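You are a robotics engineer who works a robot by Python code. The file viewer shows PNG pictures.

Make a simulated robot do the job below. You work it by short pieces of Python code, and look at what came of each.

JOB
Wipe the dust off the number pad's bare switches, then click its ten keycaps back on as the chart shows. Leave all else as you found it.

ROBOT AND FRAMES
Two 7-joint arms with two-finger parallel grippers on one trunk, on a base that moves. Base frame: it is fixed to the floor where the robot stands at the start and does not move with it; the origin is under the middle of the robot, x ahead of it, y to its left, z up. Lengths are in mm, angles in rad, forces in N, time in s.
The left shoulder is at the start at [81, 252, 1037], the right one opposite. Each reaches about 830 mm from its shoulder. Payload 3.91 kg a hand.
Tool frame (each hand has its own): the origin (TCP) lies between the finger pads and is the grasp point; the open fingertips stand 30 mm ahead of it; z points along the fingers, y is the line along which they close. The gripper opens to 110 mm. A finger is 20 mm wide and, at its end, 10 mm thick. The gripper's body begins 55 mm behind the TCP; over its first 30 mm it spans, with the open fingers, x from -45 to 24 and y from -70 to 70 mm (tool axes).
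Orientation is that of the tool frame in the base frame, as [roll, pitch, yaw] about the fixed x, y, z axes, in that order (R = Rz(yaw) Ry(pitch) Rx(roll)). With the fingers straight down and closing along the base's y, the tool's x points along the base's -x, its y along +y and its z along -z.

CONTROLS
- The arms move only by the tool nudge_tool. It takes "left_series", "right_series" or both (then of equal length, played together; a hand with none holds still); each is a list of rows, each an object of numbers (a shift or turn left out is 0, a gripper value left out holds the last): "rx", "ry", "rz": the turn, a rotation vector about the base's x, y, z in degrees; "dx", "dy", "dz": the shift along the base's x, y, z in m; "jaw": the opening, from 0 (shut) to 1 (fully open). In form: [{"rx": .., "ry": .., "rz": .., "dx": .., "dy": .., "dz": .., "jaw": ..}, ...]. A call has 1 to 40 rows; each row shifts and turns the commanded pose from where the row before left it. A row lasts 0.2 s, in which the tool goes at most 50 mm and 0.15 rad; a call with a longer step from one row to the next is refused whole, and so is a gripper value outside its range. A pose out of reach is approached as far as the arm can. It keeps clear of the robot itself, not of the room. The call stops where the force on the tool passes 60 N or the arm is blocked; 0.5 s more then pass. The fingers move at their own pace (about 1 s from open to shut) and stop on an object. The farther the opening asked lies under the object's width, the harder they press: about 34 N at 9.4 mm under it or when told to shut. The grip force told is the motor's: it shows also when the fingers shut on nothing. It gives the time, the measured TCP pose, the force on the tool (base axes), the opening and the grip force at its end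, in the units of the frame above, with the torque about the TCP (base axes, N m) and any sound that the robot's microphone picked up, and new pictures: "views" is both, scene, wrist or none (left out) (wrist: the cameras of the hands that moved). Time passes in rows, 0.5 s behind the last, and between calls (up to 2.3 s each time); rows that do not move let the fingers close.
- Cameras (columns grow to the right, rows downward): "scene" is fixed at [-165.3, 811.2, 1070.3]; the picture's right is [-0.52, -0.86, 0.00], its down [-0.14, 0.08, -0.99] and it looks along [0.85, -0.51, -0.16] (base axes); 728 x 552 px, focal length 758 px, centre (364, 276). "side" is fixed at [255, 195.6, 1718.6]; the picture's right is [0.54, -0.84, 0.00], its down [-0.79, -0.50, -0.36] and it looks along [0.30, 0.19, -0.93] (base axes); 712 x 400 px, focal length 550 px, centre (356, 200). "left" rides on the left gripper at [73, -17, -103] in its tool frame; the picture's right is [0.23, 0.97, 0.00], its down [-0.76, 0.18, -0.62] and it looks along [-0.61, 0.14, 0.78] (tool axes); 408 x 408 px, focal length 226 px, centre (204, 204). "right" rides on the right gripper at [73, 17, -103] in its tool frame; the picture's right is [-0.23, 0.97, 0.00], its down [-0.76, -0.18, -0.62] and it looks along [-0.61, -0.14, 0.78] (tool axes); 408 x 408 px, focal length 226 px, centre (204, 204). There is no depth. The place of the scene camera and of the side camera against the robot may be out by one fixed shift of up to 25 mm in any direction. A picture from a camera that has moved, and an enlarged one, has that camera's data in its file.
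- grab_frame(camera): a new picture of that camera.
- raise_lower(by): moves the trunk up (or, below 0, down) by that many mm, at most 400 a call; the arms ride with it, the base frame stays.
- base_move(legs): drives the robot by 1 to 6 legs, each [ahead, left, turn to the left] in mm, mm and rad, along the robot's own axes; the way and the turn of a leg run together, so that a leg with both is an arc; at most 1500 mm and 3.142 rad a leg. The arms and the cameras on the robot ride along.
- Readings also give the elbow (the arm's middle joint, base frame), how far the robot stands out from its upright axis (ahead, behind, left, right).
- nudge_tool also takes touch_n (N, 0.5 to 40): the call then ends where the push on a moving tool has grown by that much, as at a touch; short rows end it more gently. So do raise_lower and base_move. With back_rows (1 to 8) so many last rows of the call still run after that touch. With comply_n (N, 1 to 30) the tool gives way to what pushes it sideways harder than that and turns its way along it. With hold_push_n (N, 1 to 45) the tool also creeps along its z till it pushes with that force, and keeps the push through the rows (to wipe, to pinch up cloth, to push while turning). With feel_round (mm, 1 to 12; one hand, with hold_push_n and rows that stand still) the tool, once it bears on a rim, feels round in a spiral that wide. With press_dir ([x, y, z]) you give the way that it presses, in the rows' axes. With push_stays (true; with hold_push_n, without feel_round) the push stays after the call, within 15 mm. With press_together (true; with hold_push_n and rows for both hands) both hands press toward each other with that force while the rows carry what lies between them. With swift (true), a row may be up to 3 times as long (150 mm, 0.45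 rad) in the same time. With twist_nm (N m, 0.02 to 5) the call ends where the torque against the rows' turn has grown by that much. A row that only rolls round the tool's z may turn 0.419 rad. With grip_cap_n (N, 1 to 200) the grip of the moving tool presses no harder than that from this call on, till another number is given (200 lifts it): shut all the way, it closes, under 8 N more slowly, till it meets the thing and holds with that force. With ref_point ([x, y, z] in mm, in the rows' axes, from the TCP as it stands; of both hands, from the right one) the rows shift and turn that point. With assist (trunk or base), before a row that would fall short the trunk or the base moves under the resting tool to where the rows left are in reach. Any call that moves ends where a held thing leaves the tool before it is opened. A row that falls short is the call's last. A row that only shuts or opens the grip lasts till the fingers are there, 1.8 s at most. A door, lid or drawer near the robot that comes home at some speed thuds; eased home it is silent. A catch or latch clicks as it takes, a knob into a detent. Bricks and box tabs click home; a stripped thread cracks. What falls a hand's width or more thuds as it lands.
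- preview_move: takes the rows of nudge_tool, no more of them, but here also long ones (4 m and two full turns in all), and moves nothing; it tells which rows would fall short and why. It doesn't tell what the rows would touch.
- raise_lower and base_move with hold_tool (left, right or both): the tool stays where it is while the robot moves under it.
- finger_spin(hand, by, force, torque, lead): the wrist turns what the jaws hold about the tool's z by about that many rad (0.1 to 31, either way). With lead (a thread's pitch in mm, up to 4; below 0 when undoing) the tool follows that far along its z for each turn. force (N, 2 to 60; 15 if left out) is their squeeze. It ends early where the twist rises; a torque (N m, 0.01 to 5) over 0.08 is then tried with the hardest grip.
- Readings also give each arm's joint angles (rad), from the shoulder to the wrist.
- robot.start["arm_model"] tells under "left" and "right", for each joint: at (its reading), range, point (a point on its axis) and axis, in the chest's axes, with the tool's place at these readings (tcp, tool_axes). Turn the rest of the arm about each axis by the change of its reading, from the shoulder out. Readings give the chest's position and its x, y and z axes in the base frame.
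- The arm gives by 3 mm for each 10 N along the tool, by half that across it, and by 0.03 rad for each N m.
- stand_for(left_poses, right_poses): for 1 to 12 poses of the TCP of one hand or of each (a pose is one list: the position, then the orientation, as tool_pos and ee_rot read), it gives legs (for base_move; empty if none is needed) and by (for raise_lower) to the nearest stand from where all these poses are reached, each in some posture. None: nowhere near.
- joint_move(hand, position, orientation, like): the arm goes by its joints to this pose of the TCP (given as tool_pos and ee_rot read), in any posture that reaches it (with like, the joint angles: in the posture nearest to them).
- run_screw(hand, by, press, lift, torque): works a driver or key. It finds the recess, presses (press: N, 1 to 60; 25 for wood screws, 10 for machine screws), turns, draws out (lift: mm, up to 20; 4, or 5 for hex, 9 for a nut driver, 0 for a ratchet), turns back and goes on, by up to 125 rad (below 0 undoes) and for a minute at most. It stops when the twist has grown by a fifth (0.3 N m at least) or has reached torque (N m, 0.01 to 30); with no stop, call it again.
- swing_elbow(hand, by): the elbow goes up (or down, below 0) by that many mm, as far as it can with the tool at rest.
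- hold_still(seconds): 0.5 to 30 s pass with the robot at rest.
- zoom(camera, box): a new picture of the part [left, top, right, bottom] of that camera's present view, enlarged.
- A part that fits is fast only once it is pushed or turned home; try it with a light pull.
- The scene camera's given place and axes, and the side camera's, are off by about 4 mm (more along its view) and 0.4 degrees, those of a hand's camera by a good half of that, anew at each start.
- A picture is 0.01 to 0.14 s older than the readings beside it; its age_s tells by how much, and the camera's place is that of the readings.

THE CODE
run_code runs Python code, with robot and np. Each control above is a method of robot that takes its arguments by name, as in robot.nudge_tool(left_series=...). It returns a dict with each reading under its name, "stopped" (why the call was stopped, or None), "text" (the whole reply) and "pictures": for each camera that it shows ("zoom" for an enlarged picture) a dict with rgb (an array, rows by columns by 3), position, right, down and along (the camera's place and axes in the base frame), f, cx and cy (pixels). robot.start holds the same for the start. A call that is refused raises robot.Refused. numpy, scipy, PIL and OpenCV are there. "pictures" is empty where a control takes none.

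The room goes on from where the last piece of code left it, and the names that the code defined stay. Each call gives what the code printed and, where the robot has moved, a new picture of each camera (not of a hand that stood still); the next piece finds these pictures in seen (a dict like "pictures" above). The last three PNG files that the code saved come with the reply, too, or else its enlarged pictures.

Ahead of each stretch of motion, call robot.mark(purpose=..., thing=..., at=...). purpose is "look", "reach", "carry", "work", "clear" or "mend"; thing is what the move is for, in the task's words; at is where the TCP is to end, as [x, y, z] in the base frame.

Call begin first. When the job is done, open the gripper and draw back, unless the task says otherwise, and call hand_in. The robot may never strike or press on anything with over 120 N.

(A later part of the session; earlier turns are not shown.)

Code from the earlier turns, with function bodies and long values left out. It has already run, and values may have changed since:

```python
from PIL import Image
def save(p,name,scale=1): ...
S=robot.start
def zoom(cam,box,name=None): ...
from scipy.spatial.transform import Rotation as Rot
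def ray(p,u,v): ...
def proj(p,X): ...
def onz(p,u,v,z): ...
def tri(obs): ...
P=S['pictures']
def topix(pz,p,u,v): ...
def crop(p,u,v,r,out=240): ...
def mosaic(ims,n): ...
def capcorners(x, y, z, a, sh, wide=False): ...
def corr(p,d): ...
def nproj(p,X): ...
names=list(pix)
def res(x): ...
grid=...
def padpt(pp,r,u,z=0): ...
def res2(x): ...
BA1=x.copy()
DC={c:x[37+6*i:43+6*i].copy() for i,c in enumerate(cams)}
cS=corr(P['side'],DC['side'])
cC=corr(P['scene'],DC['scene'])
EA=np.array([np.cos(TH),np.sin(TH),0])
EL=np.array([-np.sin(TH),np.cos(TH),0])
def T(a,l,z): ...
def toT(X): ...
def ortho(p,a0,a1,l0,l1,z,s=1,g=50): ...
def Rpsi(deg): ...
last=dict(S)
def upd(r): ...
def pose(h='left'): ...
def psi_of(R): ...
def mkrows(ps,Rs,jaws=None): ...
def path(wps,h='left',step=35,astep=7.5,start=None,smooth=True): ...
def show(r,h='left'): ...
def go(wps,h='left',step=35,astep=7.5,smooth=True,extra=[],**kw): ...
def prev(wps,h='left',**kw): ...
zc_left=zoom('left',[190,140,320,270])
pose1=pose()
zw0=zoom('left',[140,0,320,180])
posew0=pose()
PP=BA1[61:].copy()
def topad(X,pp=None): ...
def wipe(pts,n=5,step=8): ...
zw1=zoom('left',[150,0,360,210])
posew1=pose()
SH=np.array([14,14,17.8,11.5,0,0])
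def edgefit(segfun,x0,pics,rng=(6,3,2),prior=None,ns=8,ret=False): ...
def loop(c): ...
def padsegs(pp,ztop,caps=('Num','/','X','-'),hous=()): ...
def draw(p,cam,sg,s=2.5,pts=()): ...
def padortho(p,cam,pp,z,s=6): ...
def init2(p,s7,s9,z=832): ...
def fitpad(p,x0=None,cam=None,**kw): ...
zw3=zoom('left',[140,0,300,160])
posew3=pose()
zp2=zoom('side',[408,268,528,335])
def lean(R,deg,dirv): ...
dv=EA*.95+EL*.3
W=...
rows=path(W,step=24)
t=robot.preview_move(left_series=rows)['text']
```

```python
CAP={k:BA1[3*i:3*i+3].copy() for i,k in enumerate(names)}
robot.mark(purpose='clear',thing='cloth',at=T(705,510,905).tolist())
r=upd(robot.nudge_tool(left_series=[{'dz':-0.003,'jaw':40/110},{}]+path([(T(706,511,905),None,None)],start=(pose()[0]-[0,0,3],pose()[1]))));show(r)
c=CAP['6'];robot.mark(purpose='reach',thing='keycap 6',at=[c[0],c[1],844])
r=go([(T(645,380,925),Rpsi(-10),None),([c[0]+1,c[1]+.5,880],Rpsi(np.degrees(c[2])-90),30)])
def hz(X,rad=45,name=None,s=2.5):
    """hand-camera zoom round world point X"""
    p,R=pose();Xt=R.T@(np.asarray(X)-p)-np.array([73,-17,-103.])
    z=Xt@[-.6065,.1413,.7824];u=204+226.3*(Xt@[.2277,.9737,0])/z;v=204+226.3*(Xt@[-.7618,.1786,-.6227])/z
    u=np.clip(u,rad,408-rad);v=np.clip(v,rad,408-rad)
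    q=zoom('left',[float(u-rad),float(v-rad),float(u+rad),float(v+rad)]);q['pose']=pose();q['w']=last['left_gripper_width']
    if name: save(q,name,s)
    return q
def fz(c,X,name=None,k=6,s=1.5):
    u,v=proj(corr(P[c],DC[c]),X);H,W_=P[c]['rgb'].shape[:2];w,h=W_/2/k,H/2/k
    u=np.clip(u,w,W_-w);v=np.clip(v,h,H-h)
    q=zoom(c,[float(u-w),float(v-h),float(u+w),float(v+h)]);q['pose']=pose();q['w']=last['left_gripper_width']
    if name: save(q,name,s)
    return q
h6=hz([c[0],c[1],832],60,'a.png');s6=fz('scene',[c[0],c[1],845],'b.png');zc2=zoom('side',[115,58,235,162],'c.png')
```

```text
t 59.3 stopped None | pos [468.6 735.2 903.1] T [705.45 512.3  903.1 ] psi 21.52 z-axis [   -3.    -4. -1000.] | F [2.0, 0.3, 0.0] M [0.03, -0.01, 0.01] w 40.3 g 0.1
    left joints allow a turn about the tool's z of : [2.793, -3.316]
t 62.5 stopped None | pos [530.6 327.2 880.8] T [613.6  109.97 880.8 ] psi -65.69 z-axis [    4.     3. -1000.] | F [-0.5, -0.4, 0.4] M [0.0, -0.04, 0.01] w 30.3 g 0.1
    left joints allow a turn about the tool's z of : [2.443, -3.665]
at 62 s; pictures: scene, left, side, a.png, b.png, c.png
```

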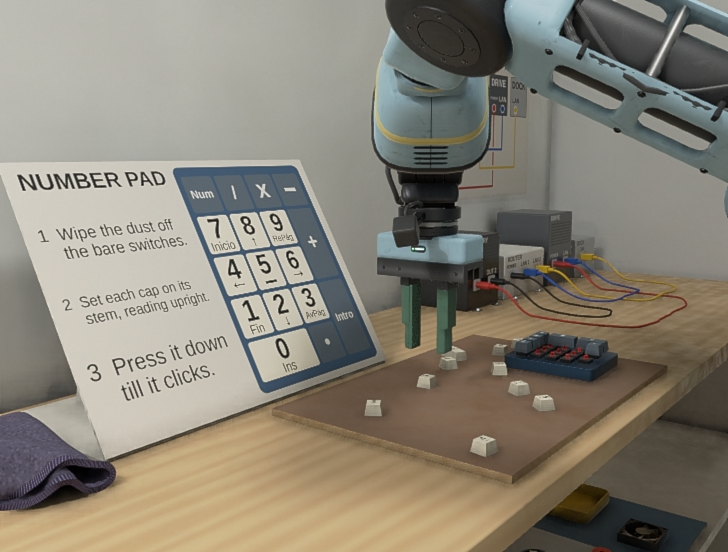

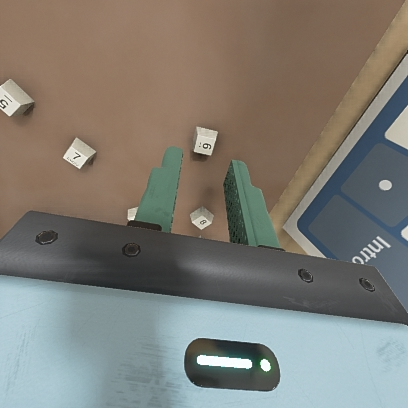

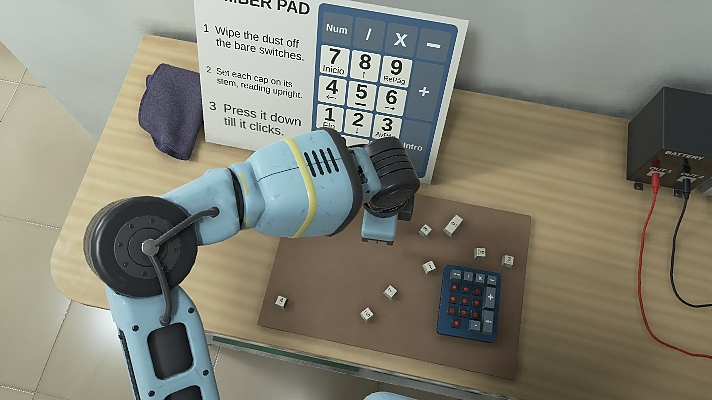

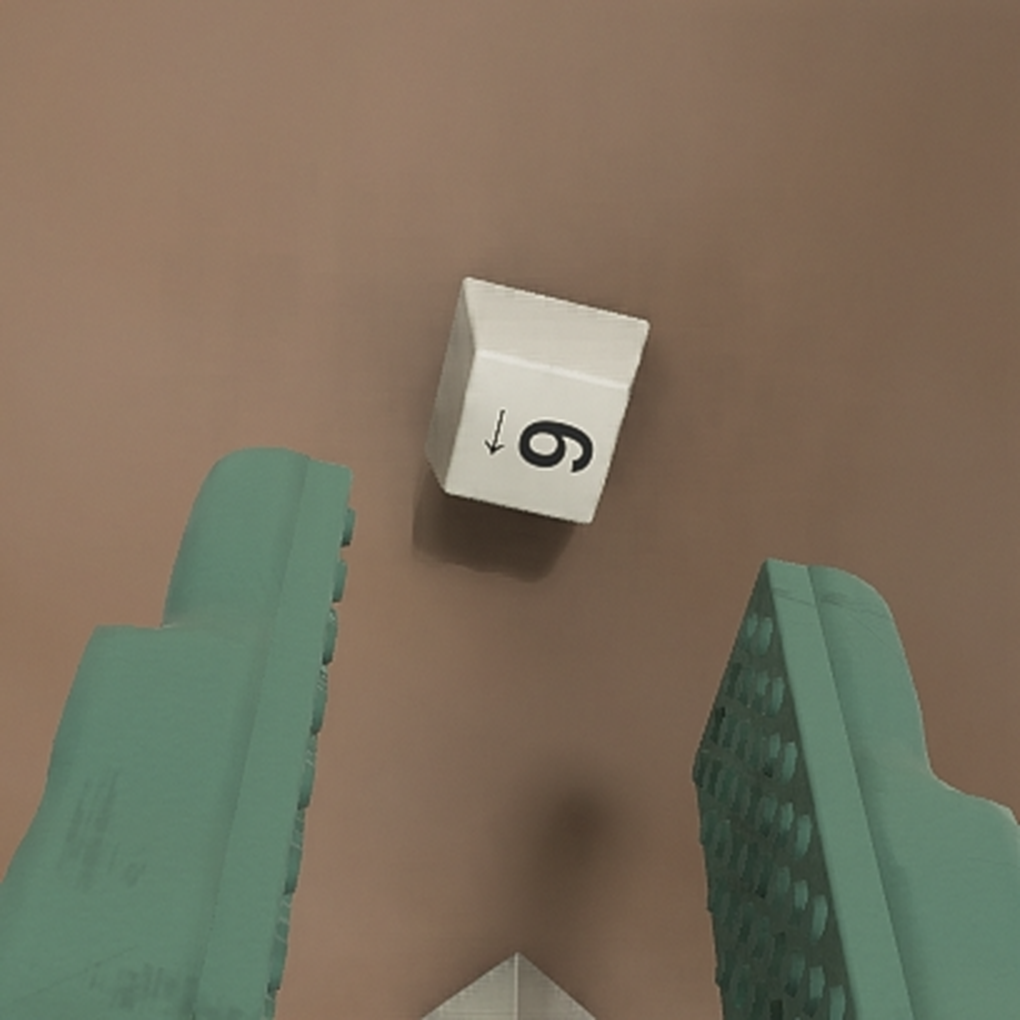

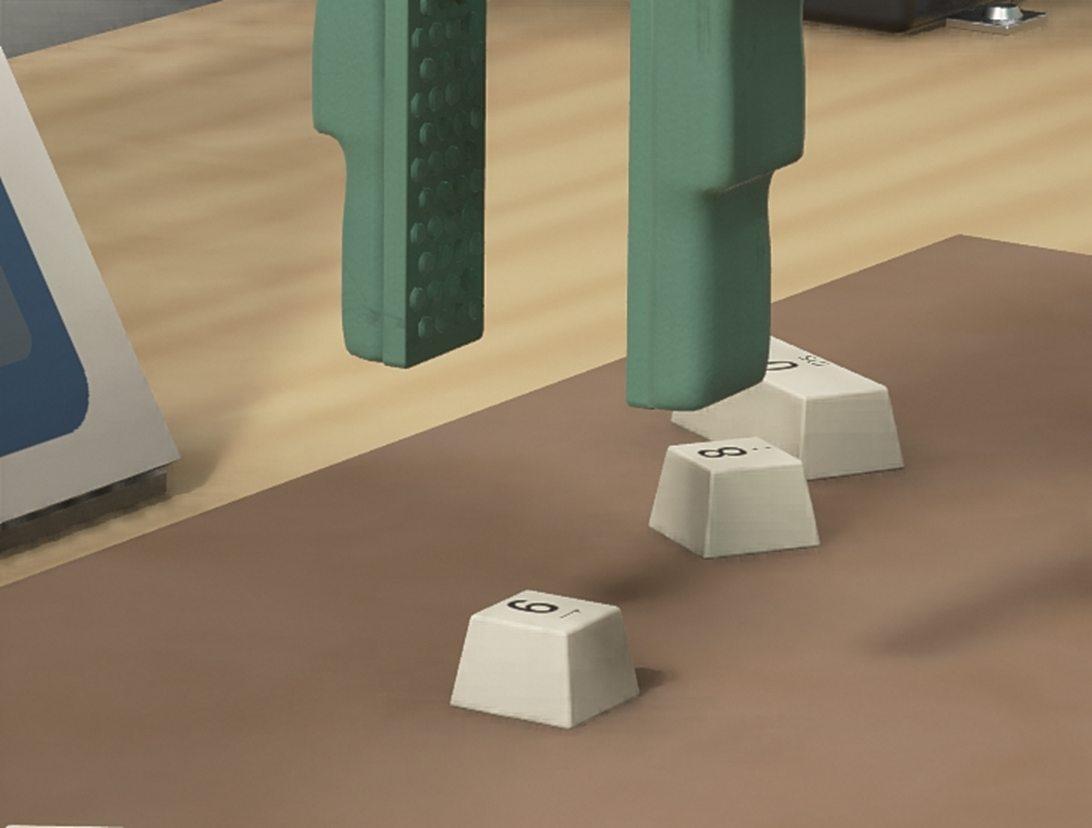

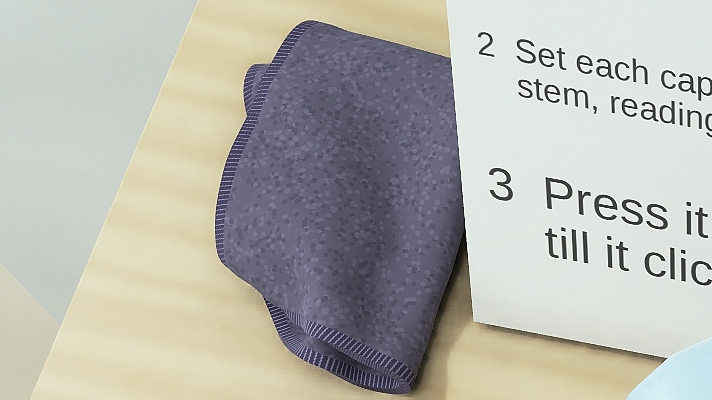

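```python
def capsegs(cs,cam):
    o=cam['position'];sg=loop(cs[:4]);cen=cs.mean(0);vis=[]
    for i in range(4):
        j=(i+1)%4;n=np.cross(cs[j]-cs[i],cs[4+i]-cs[i]);n*=np.sign(n@(cs[i]-cen));n/=np.linalg.norm(n)
        d=o-cs[i];vis.append(n@d/np.linalg.norm(d))
    for i in range(4):
        j=(i+1)%4
        if vis[i]>0.12: sg.append((cs[4+i],cs[4+j]))
        if vis[i]>0.12 or vis[i-1]>0.12: sg.append((cs[i],cs[4+i]))
    return np.array(sg)
def segidx(cs,cam):
    sg=capsegs(cs,cam);return np.array([[np.argmin(np.linalg.norm(cs-e,axis=1)) for e in s]for s in sg])
def fingerpts(po,w):
    p,R=po;return np.array([p+R@[i*10,j*w/2,30] for j in(-1,1) for i in(1,-1)])
c=CAP['6'];X=onz(h6,537/2.5,437/2.5,819)
idx=segidx(capcorners(X[0],X[1],807.5,c[2],SH),h6)
for free in (0,1):
    f=lambda x:[(h6,capcorners(x[0],x[1],x[2],x[3],np.r_[x[4],x[4],x[5],x[6],0,0])[idx])]
    xx,e=edgefit(f,[X[0],X[1],807.5,c[2],14,17.8,11.5],[h6],rng=(1,.6,.4),prior=(lambda x:(x[4:]-[14,17.8,11.5])/.001) if not free else (lambda x:(x[2:3]-807.5)/.01))
    print(xx,np.degrees(xx[3]),e)
Image.fromarray(draw(h6,h6,f(xx)[0][1],2.5,fingerpts(h6['pose'],h6['w']))).save('a.png')
cs6=corr(s6,DC['scene'])
Image.fromarray(draw(s6,cs6,capsegs(capcorners(c[0],c[1],807.5,c[2],SH),cs6),2,fingerpts(s6['pose'],s6['w']))).save('b.png')
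p,R=h6['pose'];print(R.T@(h6['position']-p),R.T@h6['along']*1000,R.T@h6['right']*1000)
```

```text
[530.09 329.95 807.23   0.42  14.    17.8   11.5 ] 24.210199225964576 0.03465457231988944
[530.07 329.99 807.5    0.42  14.02  17.81  11.25] 24.226306981092968 0.03434660189727958
[  74.18  -16.33 -101.4 ] [-609.08  139.97  780.64] [227.79 973.76   3.2 ]
at 62 s; pictures: a.png, b.png
```

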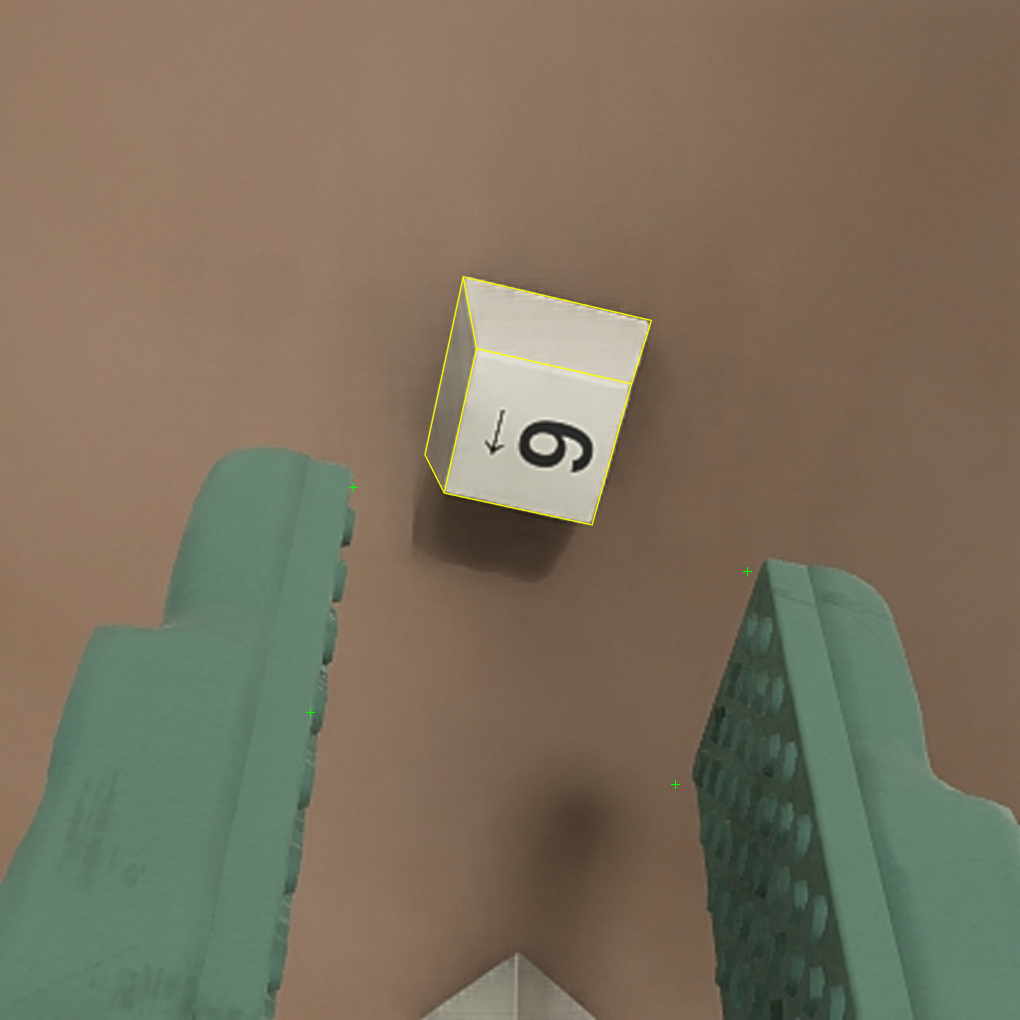

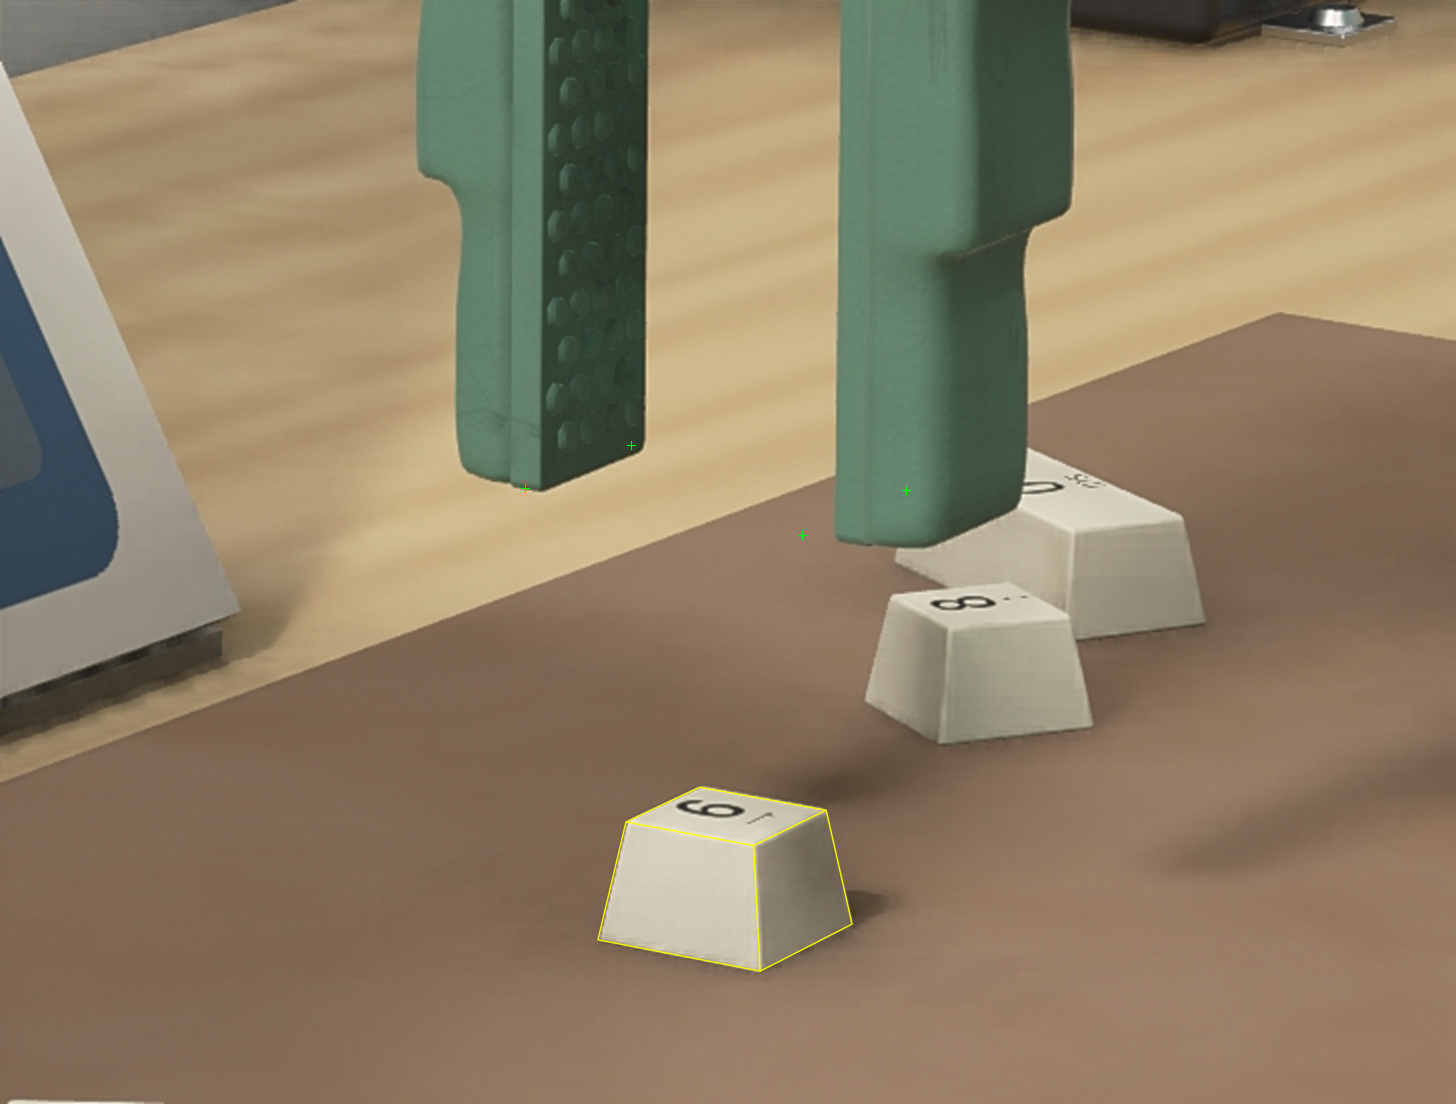

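```python
for q,po in[(P['left'],(np.array(S['left_tool_pos']),Rot.from_euler('xyz',S['left_ee_rot']).as_matrix())),(zc_left,pose1),(zw0,posew0),(zw1,posew1),(zw3,posew3),(h6,h6['pose'])]:
    p,R=po;q['pose']=po;print(R.T@(q['position']-p),R.T@q['along']*1000,R.T@q['right']*1000)
al=np.array([-.6070,.1405,.7822]);al/=np.linalg.norm(al);rt=np.array([al[1],-al[0],0]);rt/=np.linalg.norm(rt)
MOUNT=dict(position=np.array([73,-17,-103.]),along=al,right=rt,down=np.cross(al,rt))
def hcam(q,po=None):
    p,R=q['pose'] if po is None else po;c=dict(q);c['position']=p+R@MOUNT['position']
    for a in('right','down','along'):c[a]=R@MOUNT[a]
    return c
tc=hcam(h6,(np.zeros(3),np.eye(3)))
for uv in[(353,467),(767,558),(692,772)]: print(onz(tc,uv[0]/2.5,uv[1]/2.5,30))
def fitcap(q,x0,wide=False,cam=None,zprior=None,rng=(1.5,1,.6,.4)):
    cam=hcam(q) if cam is None else cam
    idx=segidx(capcorners(*x0,SH,wide),cam)
    f=lambda x:[(cam,capcorners(*x,SH,wide)[idx])]
    xx,e=edgefit(f,x0,[q],rng=rng,prior=None if zprior is None else (lambda x:(x[2:3]-x0[2])/zprior))
    return xx,e,f(xx)[0][1]
xx,e,_=fitcap(h6,[530.2,328.5,808,c[2]]);print(xx,e,h6['pose'][0])
for q,x0 in[(zw0,[509.4,152.5,.362,840]),(zw1,[502.8,148.1,.395,840])]:
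    print(fitpad(q,x0,hcam(q)))
print(fitpad(zp2,[500.9,147.1,.395,840],corr(zp2,DC['side']),hous='0123456789'))
```

```text
[  72.67  -17.28 -102.87] [-606.27  143.51  782.17] [229.25 973.34  -0.85]
[  73.3   -17.1  -101.85] [-608.25  141.46  781.08] [226.45 974.07  -0.08]
[  72.46  -17.7  -103.46] [-605.65  143.02  782.76] [227.7  973.73  -1.66]
[  71.61  -16.64 -102.75] [-607.68  143.68  781.08] [228.39 973.6   -1.3 ]
[  73.57  -17.26 -101.46] [-607.62  140.42  781.61] [226.42 974.02   0.98]
[  74.18  -16.33 -101.4 ] [-609.08  139.97  780.64] [227.79 973.76   3.2 ]
[ 10.12 -15.93  30.  ]
[ 9.91 16.15 30.  ]
[-10.22  15.98  30.  ]
[530.   329.14 808.65   0.42] 0.036156838409756795 [530.6 327.2 880.8]
(array([509.81, 152.23,   0.36, 839.52]), np.float64(0.05299542627909242))
(array([503.06, 148.98,   0.39, 840.23]), np.float64(0.031114931357515547))
(array([501.42, 146.93,   0.4 , 843.28]), np.float64(0.04808576487152635))
at 62 s; pictures: none, as the robot has not moved
```

```python
robot.mark(purpose='reach',thing='keycap 6',at=[530.0,329.0,844.8])
r=go([([530.0,329.0,844.8],Rpsi(np.degrees(xx[3])-90),24)],step=14)
def rel(xx):
    p,R=pose();d=R.T@(np.array([xx[0],xx[1],xx[2]+SH[3]])-p);return np.array([d[0],d[1],30-d[2]]),(np.degrees(xx[3])-psi_of(R)+45)%90-45
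q=hz([530,329,815],45);x2,e,sg=fitcap(q,[530,329,808.2,xx[3]]);print(x2,e,'tool x,y,depth',rel(x2))
Image.fromarray(draw(q,hcam(q),sg,2)).save('a.png')
s=fz('scene',[530,329,820]);cs=corr(s,DC['scene']);Image.fromarray(draw(s,cs,[],1.5,fingerpts(s['pose'],s['w']+1.8))).save('b.png')
```

```text
t 63.7 stopped None | pos [530.3 328.  844.7] T [613.61 110.82 844.7 ] psi -65.87 z-axis [   -5.    -2. -1000.] | F [-0.3, 0.1, 0.3] M [0.0, -0.01, 0.01] w 24.3 g 0.0
    left joints allow a turn about the tool's z of : [2.443, -3.665]
[529.22 327.38 807.38   0.41] 0.027973113190538263 tool x,y,depth (array([-0.13, -1.09,  4.17]), np.float64(-0.49917392695138574))
at 64 s; pictures: scene, left, side, a.png, b.png
```

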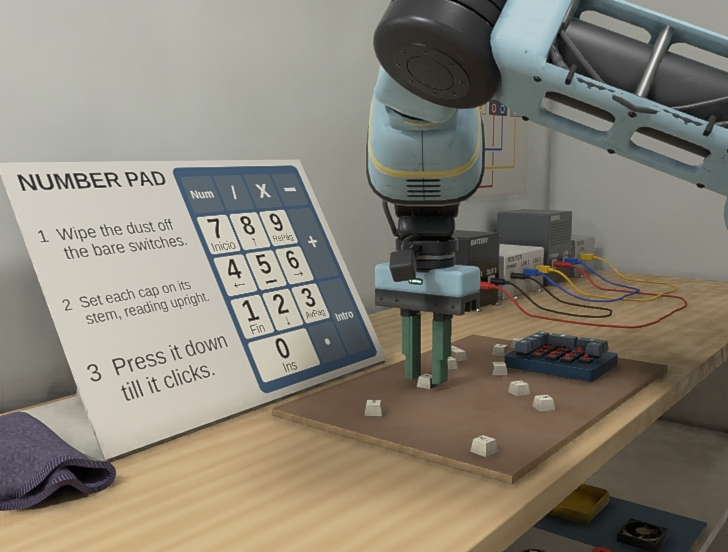

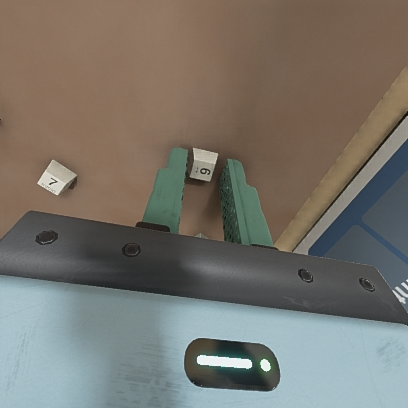

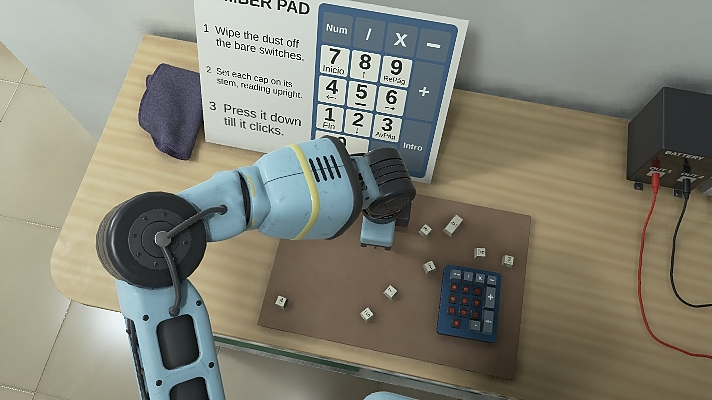

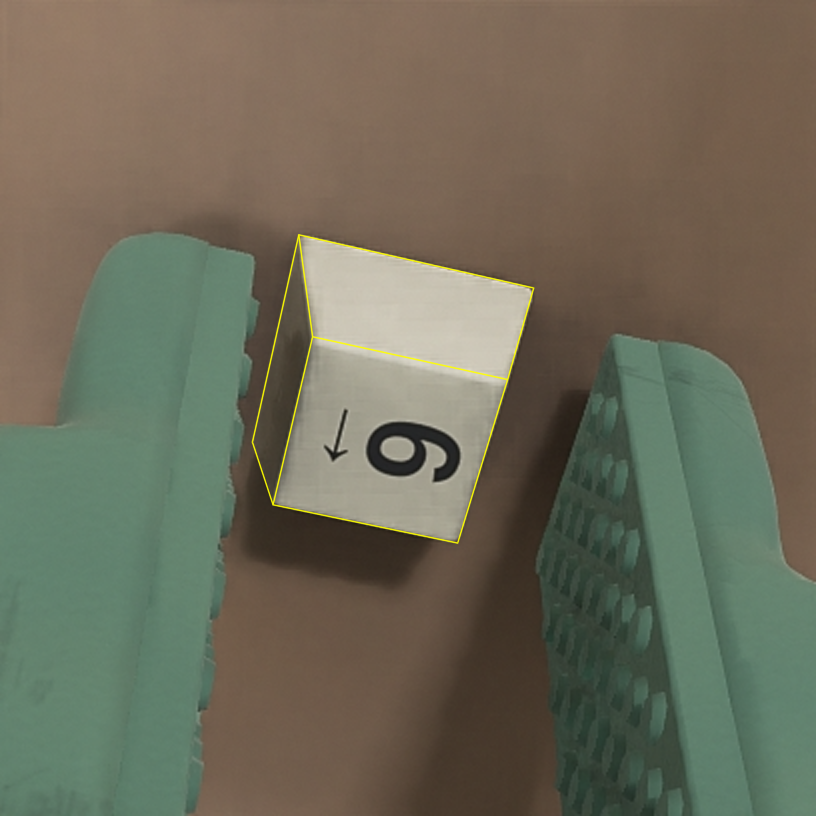

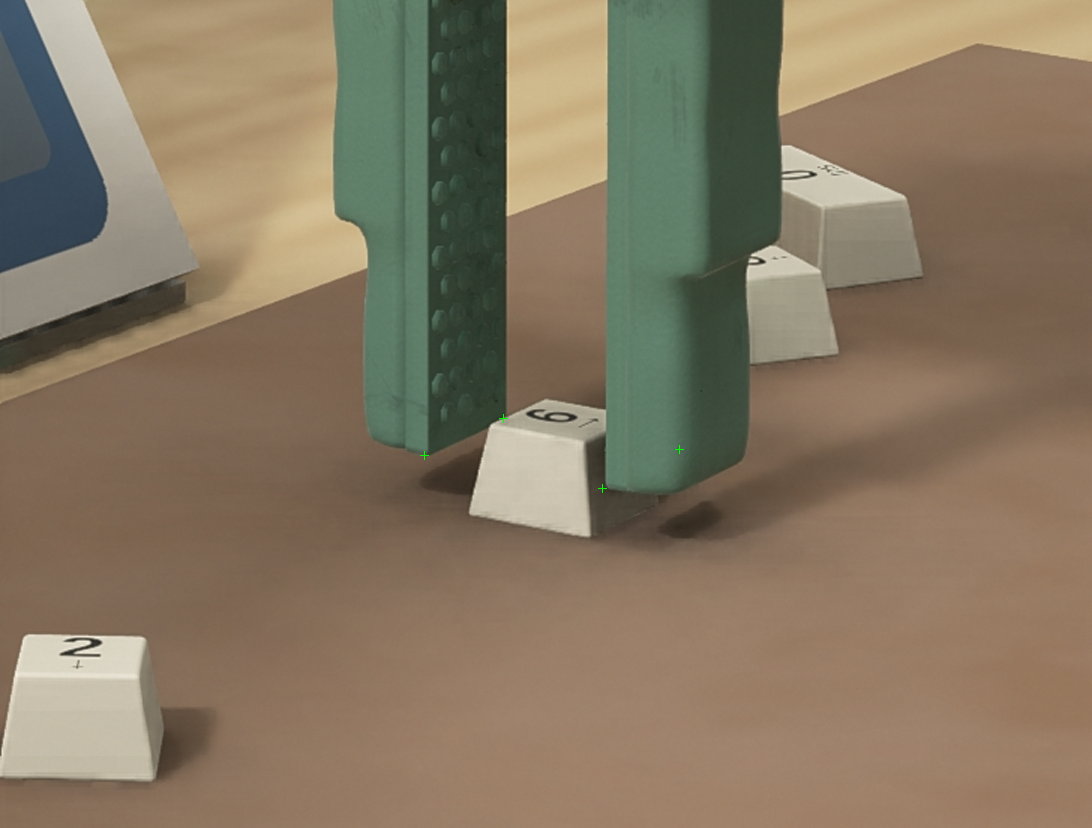

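```python
PP[:3]=[503.0,147.7,np.radians(22.7)]
def stem(k,z=0,pp=None): return padpt(PP if pp is None else pp,grid[k][0]*19.05,grid[k][1]*19.05,z)
r=upd(robot.nudge_tool(left_series=[{'jaw':0},{}],grip_cap_n=20));show(r)
qg=hz(pose()[0]-[0,0,30],45,'c.png',2)
tgt=stem('6',876);robot.mark(purpose='carry',thing='keycap 6',at=stem('6',866).tolist())
p=pose()[0];d=tgt-p;d[2]=0;d/=np.linalg.norm(d)
r=go([(p+[0,0,22],None,None),(np.r_[(p+d*45)[:2],892],None,None),(np.r_[(tgt-d*12)[:2],892],Rpsi(22.7-90),None),(tgt,None,None)],step=25)
q=hz(stem('6',840),90,'a.png');s=fz('scene',stem('6',838),'b.png')
```

```text
t 64.6 stopped None | pos [530.  327.5 847. ] T [613.15 110.47 847.  ] psi -65.81 z-axis [   -1.    -2. -1000.] | F [0.4, 0.4, 5.9] M [0.02, 0.02, -0.01] w 13.7 g 19.8
    left_mean force : [-0.24, -0.08, 2.45]
    right_mean force : [0.04, 0.09, 0.32]
    left joints allow a turn about the tool's z of : [2.443, -3.665]
t 65.5 stopped stopped in row 3 (left hand): the held thing left the tool; the commanded pose is now the measured one | pos [528.7 306.5 878.4] T [604.24  91.4  878.4 ] psi -65.69 z-axis [   -0.    -1. -1000.] | F [-0.8, -0.9, -0.3] M [-0.01, 0.01, -0.01] w 0.0 g 0.1
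    left joints allow a turn about the tool's z of : [2.618, -3.491]
    stopped in row 3 (left hand) : the held thing left the tool; the commanded pose is now the measured one
at 65 s; pictures: scene, left, side, c.png, a.png, b.png
```

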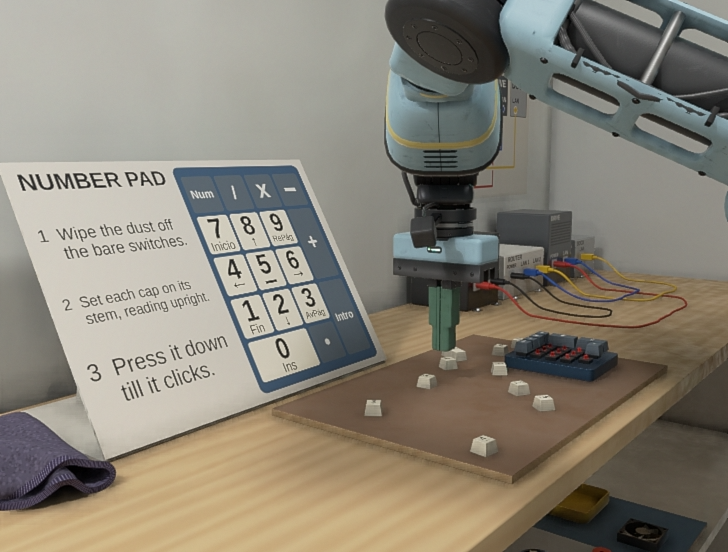

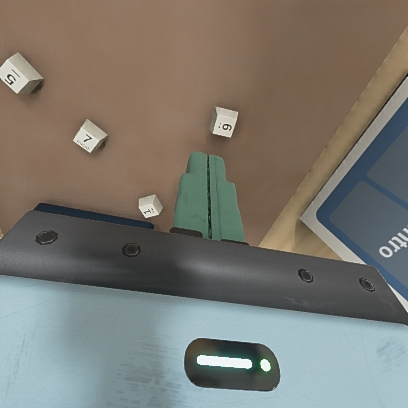

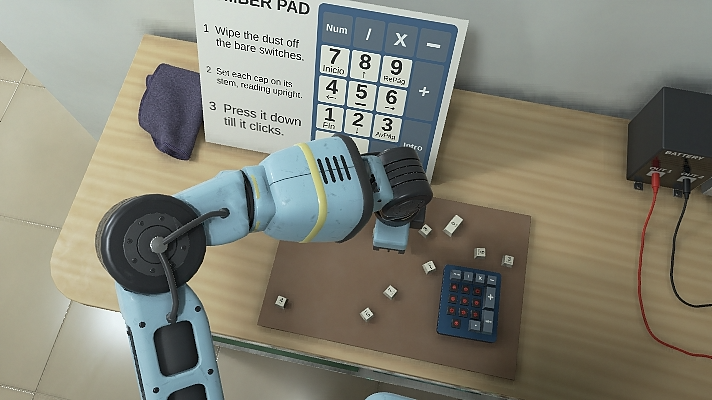

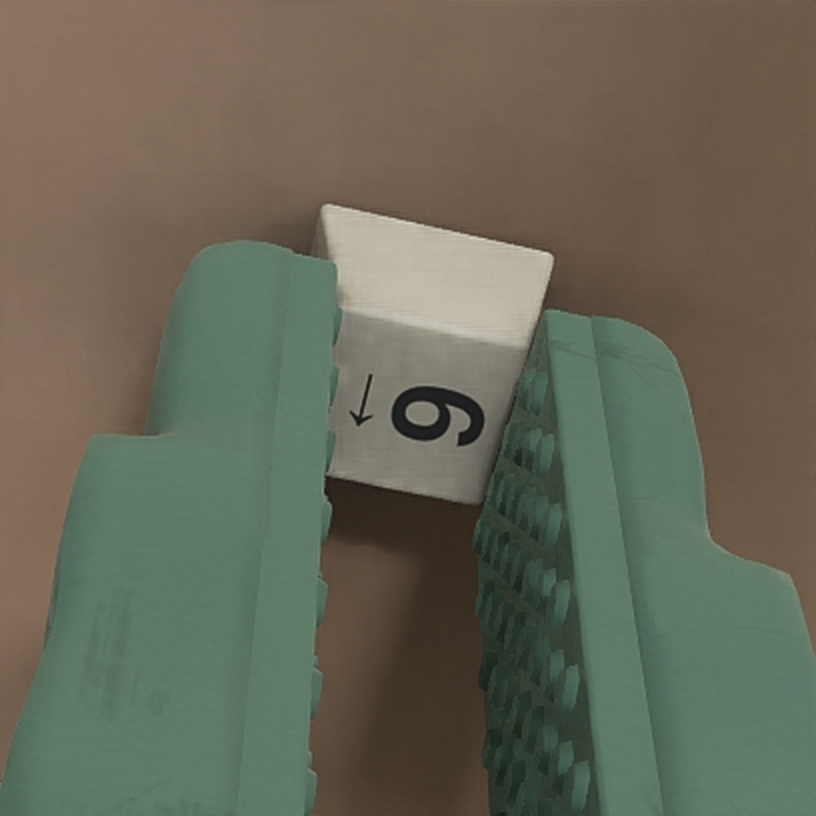

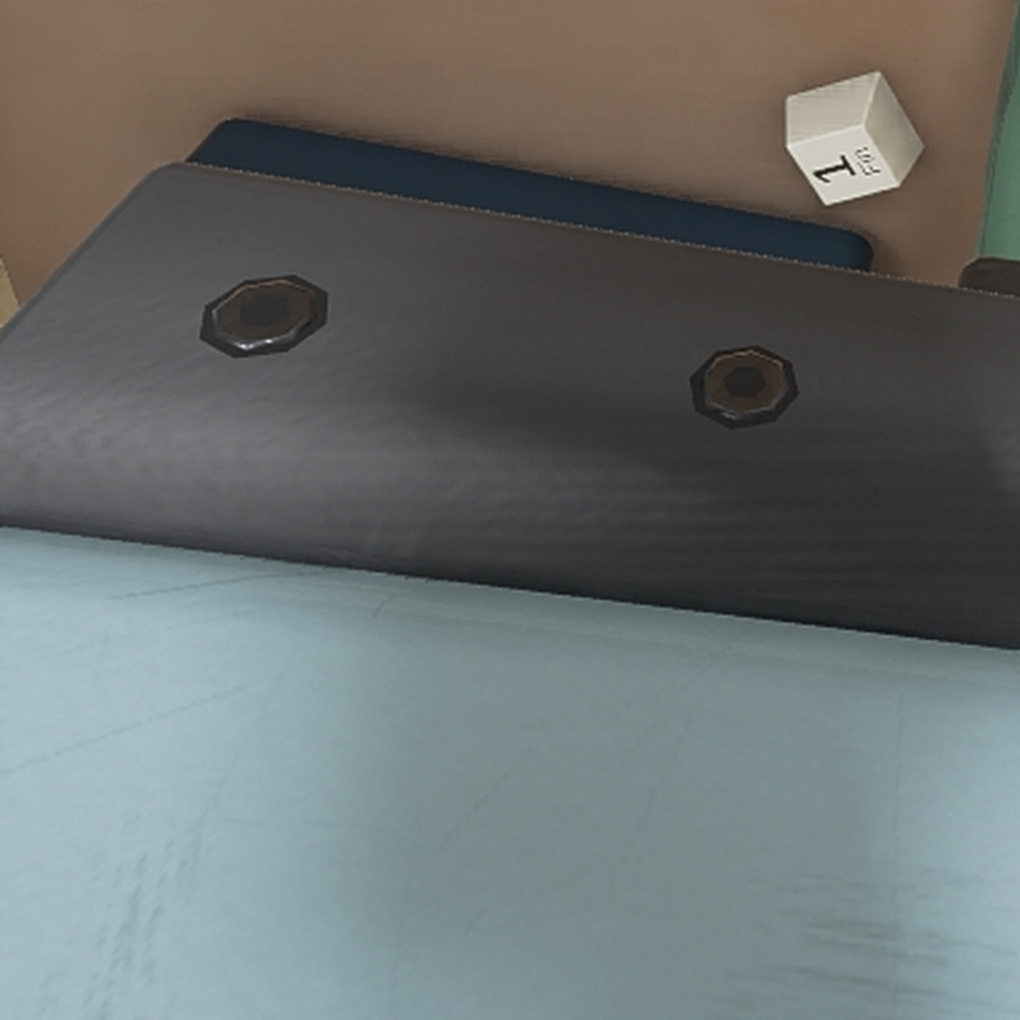

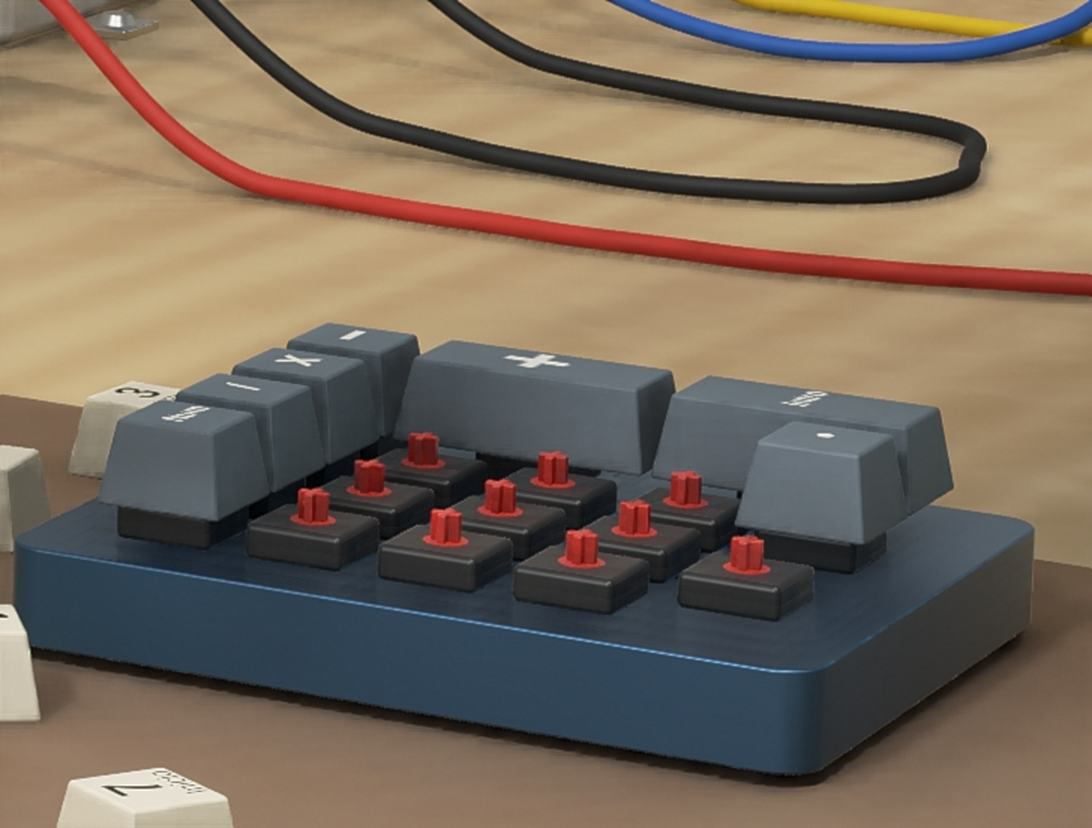

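```python
def relq(xx,q):
    p,R=q['pose'];d=R.T@(np.array([xx[0],xx[1],xx[2]+SH[3]])-p);return np.array([d[0],d[1],30-d[2]]),round((np.degrees(xx[3])-psi_of(R)+45)%90-45,2)
x2,e,sg=fitcap(qg,[530,327.5,807.5,.42]);print(x2,e,relq(x2,qg))
Image.fromarray(draw(qg,hcam(qg),sg,2,fingerpts(qg['pose'],qg['w']))).save('a.png')
q=hz([530,328,815],40);x3,e,sg=fitcap(q,[530,328,807.5,.42]);print(x3,e,np.degrees(x3[3]))
Image.fromarray(draw(q,hcam(q),sg,2)).save('b.png')
```

```text
[529.52 328.03 806.88   0.4 ] 0.07978512574623173 (array([ 0.71, -0.17,  1.38]), np.float64(-1.39))
[529.86 329.   807.95   0.42] 0.03938138586724348 24.255939272407495
at 65 s; pictures: a.png, b.png
```

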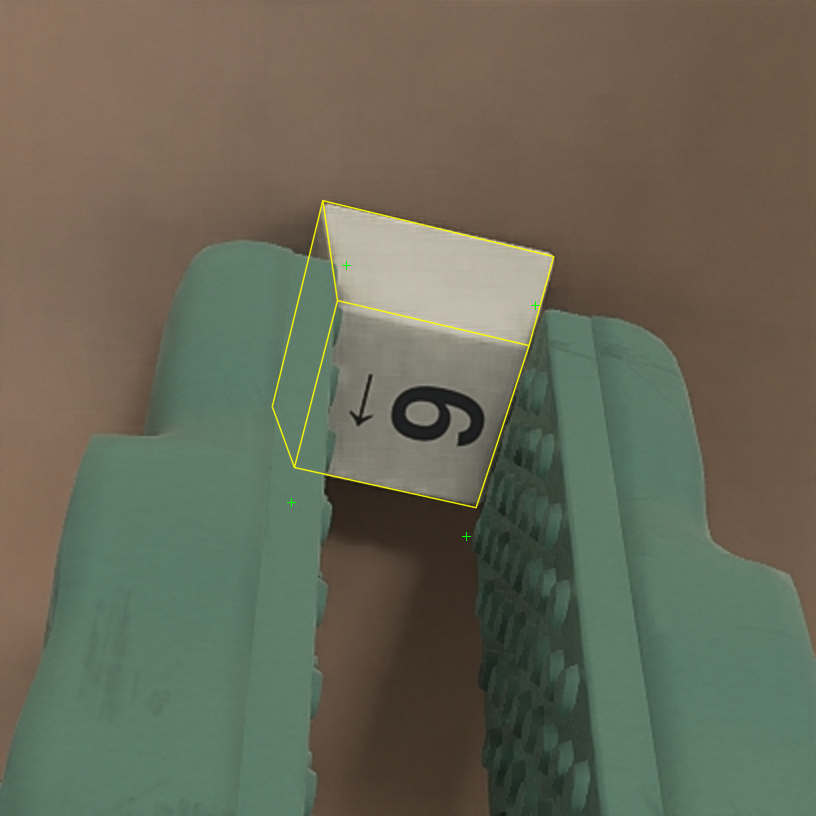

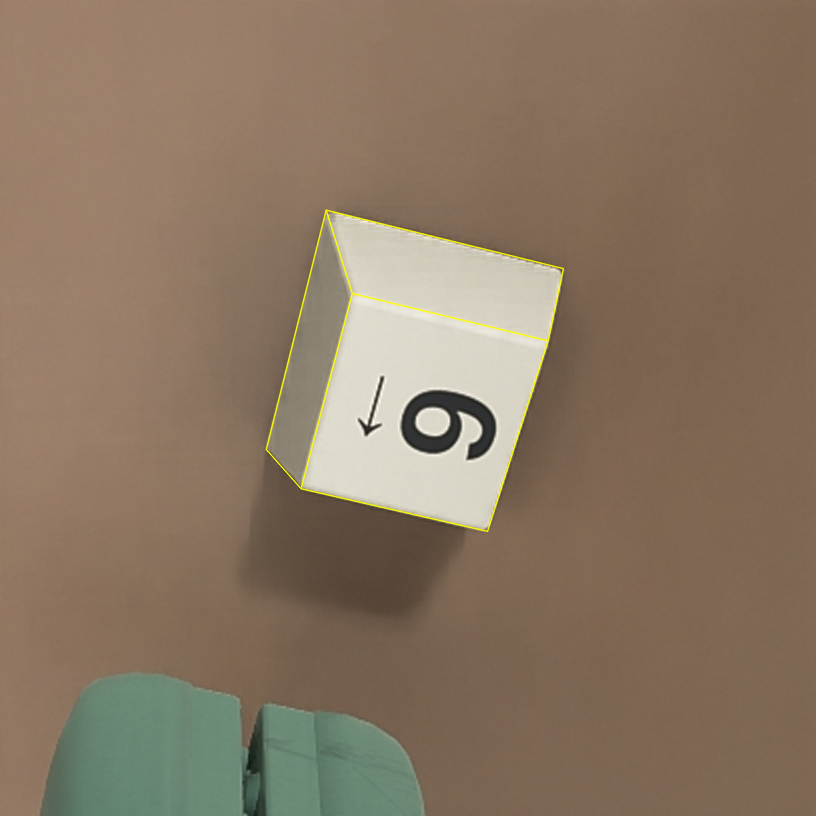

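```python
robot.mark(purpose='mend',thing='keycap 6',at=[529.6,328.4,838.8])
r=go([([529.6,328.4,868],Rpsi(24.2-90),26),([529.6,328.4,838.8],None,None)],step=14)
def hidden(cam,X,po,w):
    p,R=po;o=R.T@(cam['position']-p);Xt=R.T@(X-p);t=np.linspace(0.002,1,1)
    d=(o-Xt)/np.linalg.norm(o-Xt);Q=Xt+np.arange(0.2,60,0.25)[:,None]*d
    return np.any((abs(Q[:,0])<10.5)&(abs(Q[:,1])>w/2+0.2)&(abs(Q[:,1])<w/2+np.where(Q[:,2]>10,10.5,15.5))&(Q[:,2]<30.4))
def cutsegs(cam,sg,q,n=3):
    out=[]
    for i,(a,b) in enumerate(sg):
        for j in range(n):
            t0,t1=.06+.88*j/n,.06+.88*(j+1)/n
            if not any(hidden(cam,a+(b-a)*t,q['pose'],q['w']) for t in(t0,(t0+t1)/2,t1)): out.append((i,t0,t1))
    I=np.array([o[0] for o in out]);T_=np.array([o[1:] for o in out])
    return lambda s:s[I,0][:,None,:]+(s[I,1]-s[I,0])[:,None,:]*T_[:,:,None]
def fitcap(q,x0,wide=False,cam=None,zprior=None,rng=(1.5,1,.6,.4)):
    cam=hcam(q) if cam is None else cam;xx=np.array(x0,float)
    for rg in (rng,rng[-2:]):
        idx=segidx(capcorners(*xx,SH,wide),cam);cut=cutsegs(cam,capcorners(*xx,SH,wide)[idx],q)
        f=lambda x:[(cam,cut(capcorners(*x,SH,wide)[idx]))]
        xx,e=edgefit(f,xx,[q],rng=rg,ns=4,prior=None if zprior is None else (lambda x:(x[2:3]-x0[2])/zprior))
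    return xx,e,f(xx)[0][1]
q=hz([530,328,815],45);x2,e,sg=fitcap(q,[529.6,328.4,807.6,.42]);print(x2,e,relq(x2,q))
Image.fromarray(draw(q,hcam(q),sg,2)).save('a.png');s=fz('scene',[530,329,820],'b.png')
```

```text
t 66.9 stopped None | pos [529.8 329.2 839.9] T [613.59 112.12 839.9 ] psi -65.81 z-axis [   -0.    -1. -1000.] | F [0.3, 0.6, 0.5] M [-0.01, 0.03, -0.01] w 25.8 g 0.1
    left joints allow a turn about the tool's z of : [2.443, -3.665]
[530.05 329.19 808.52   0.42] 0.024601480606974375 (array([-0.09,  0.23, 10.12]), np.float64(-0.29))
at 67 s; pictures: scene, left, side, a.png, b.png
```

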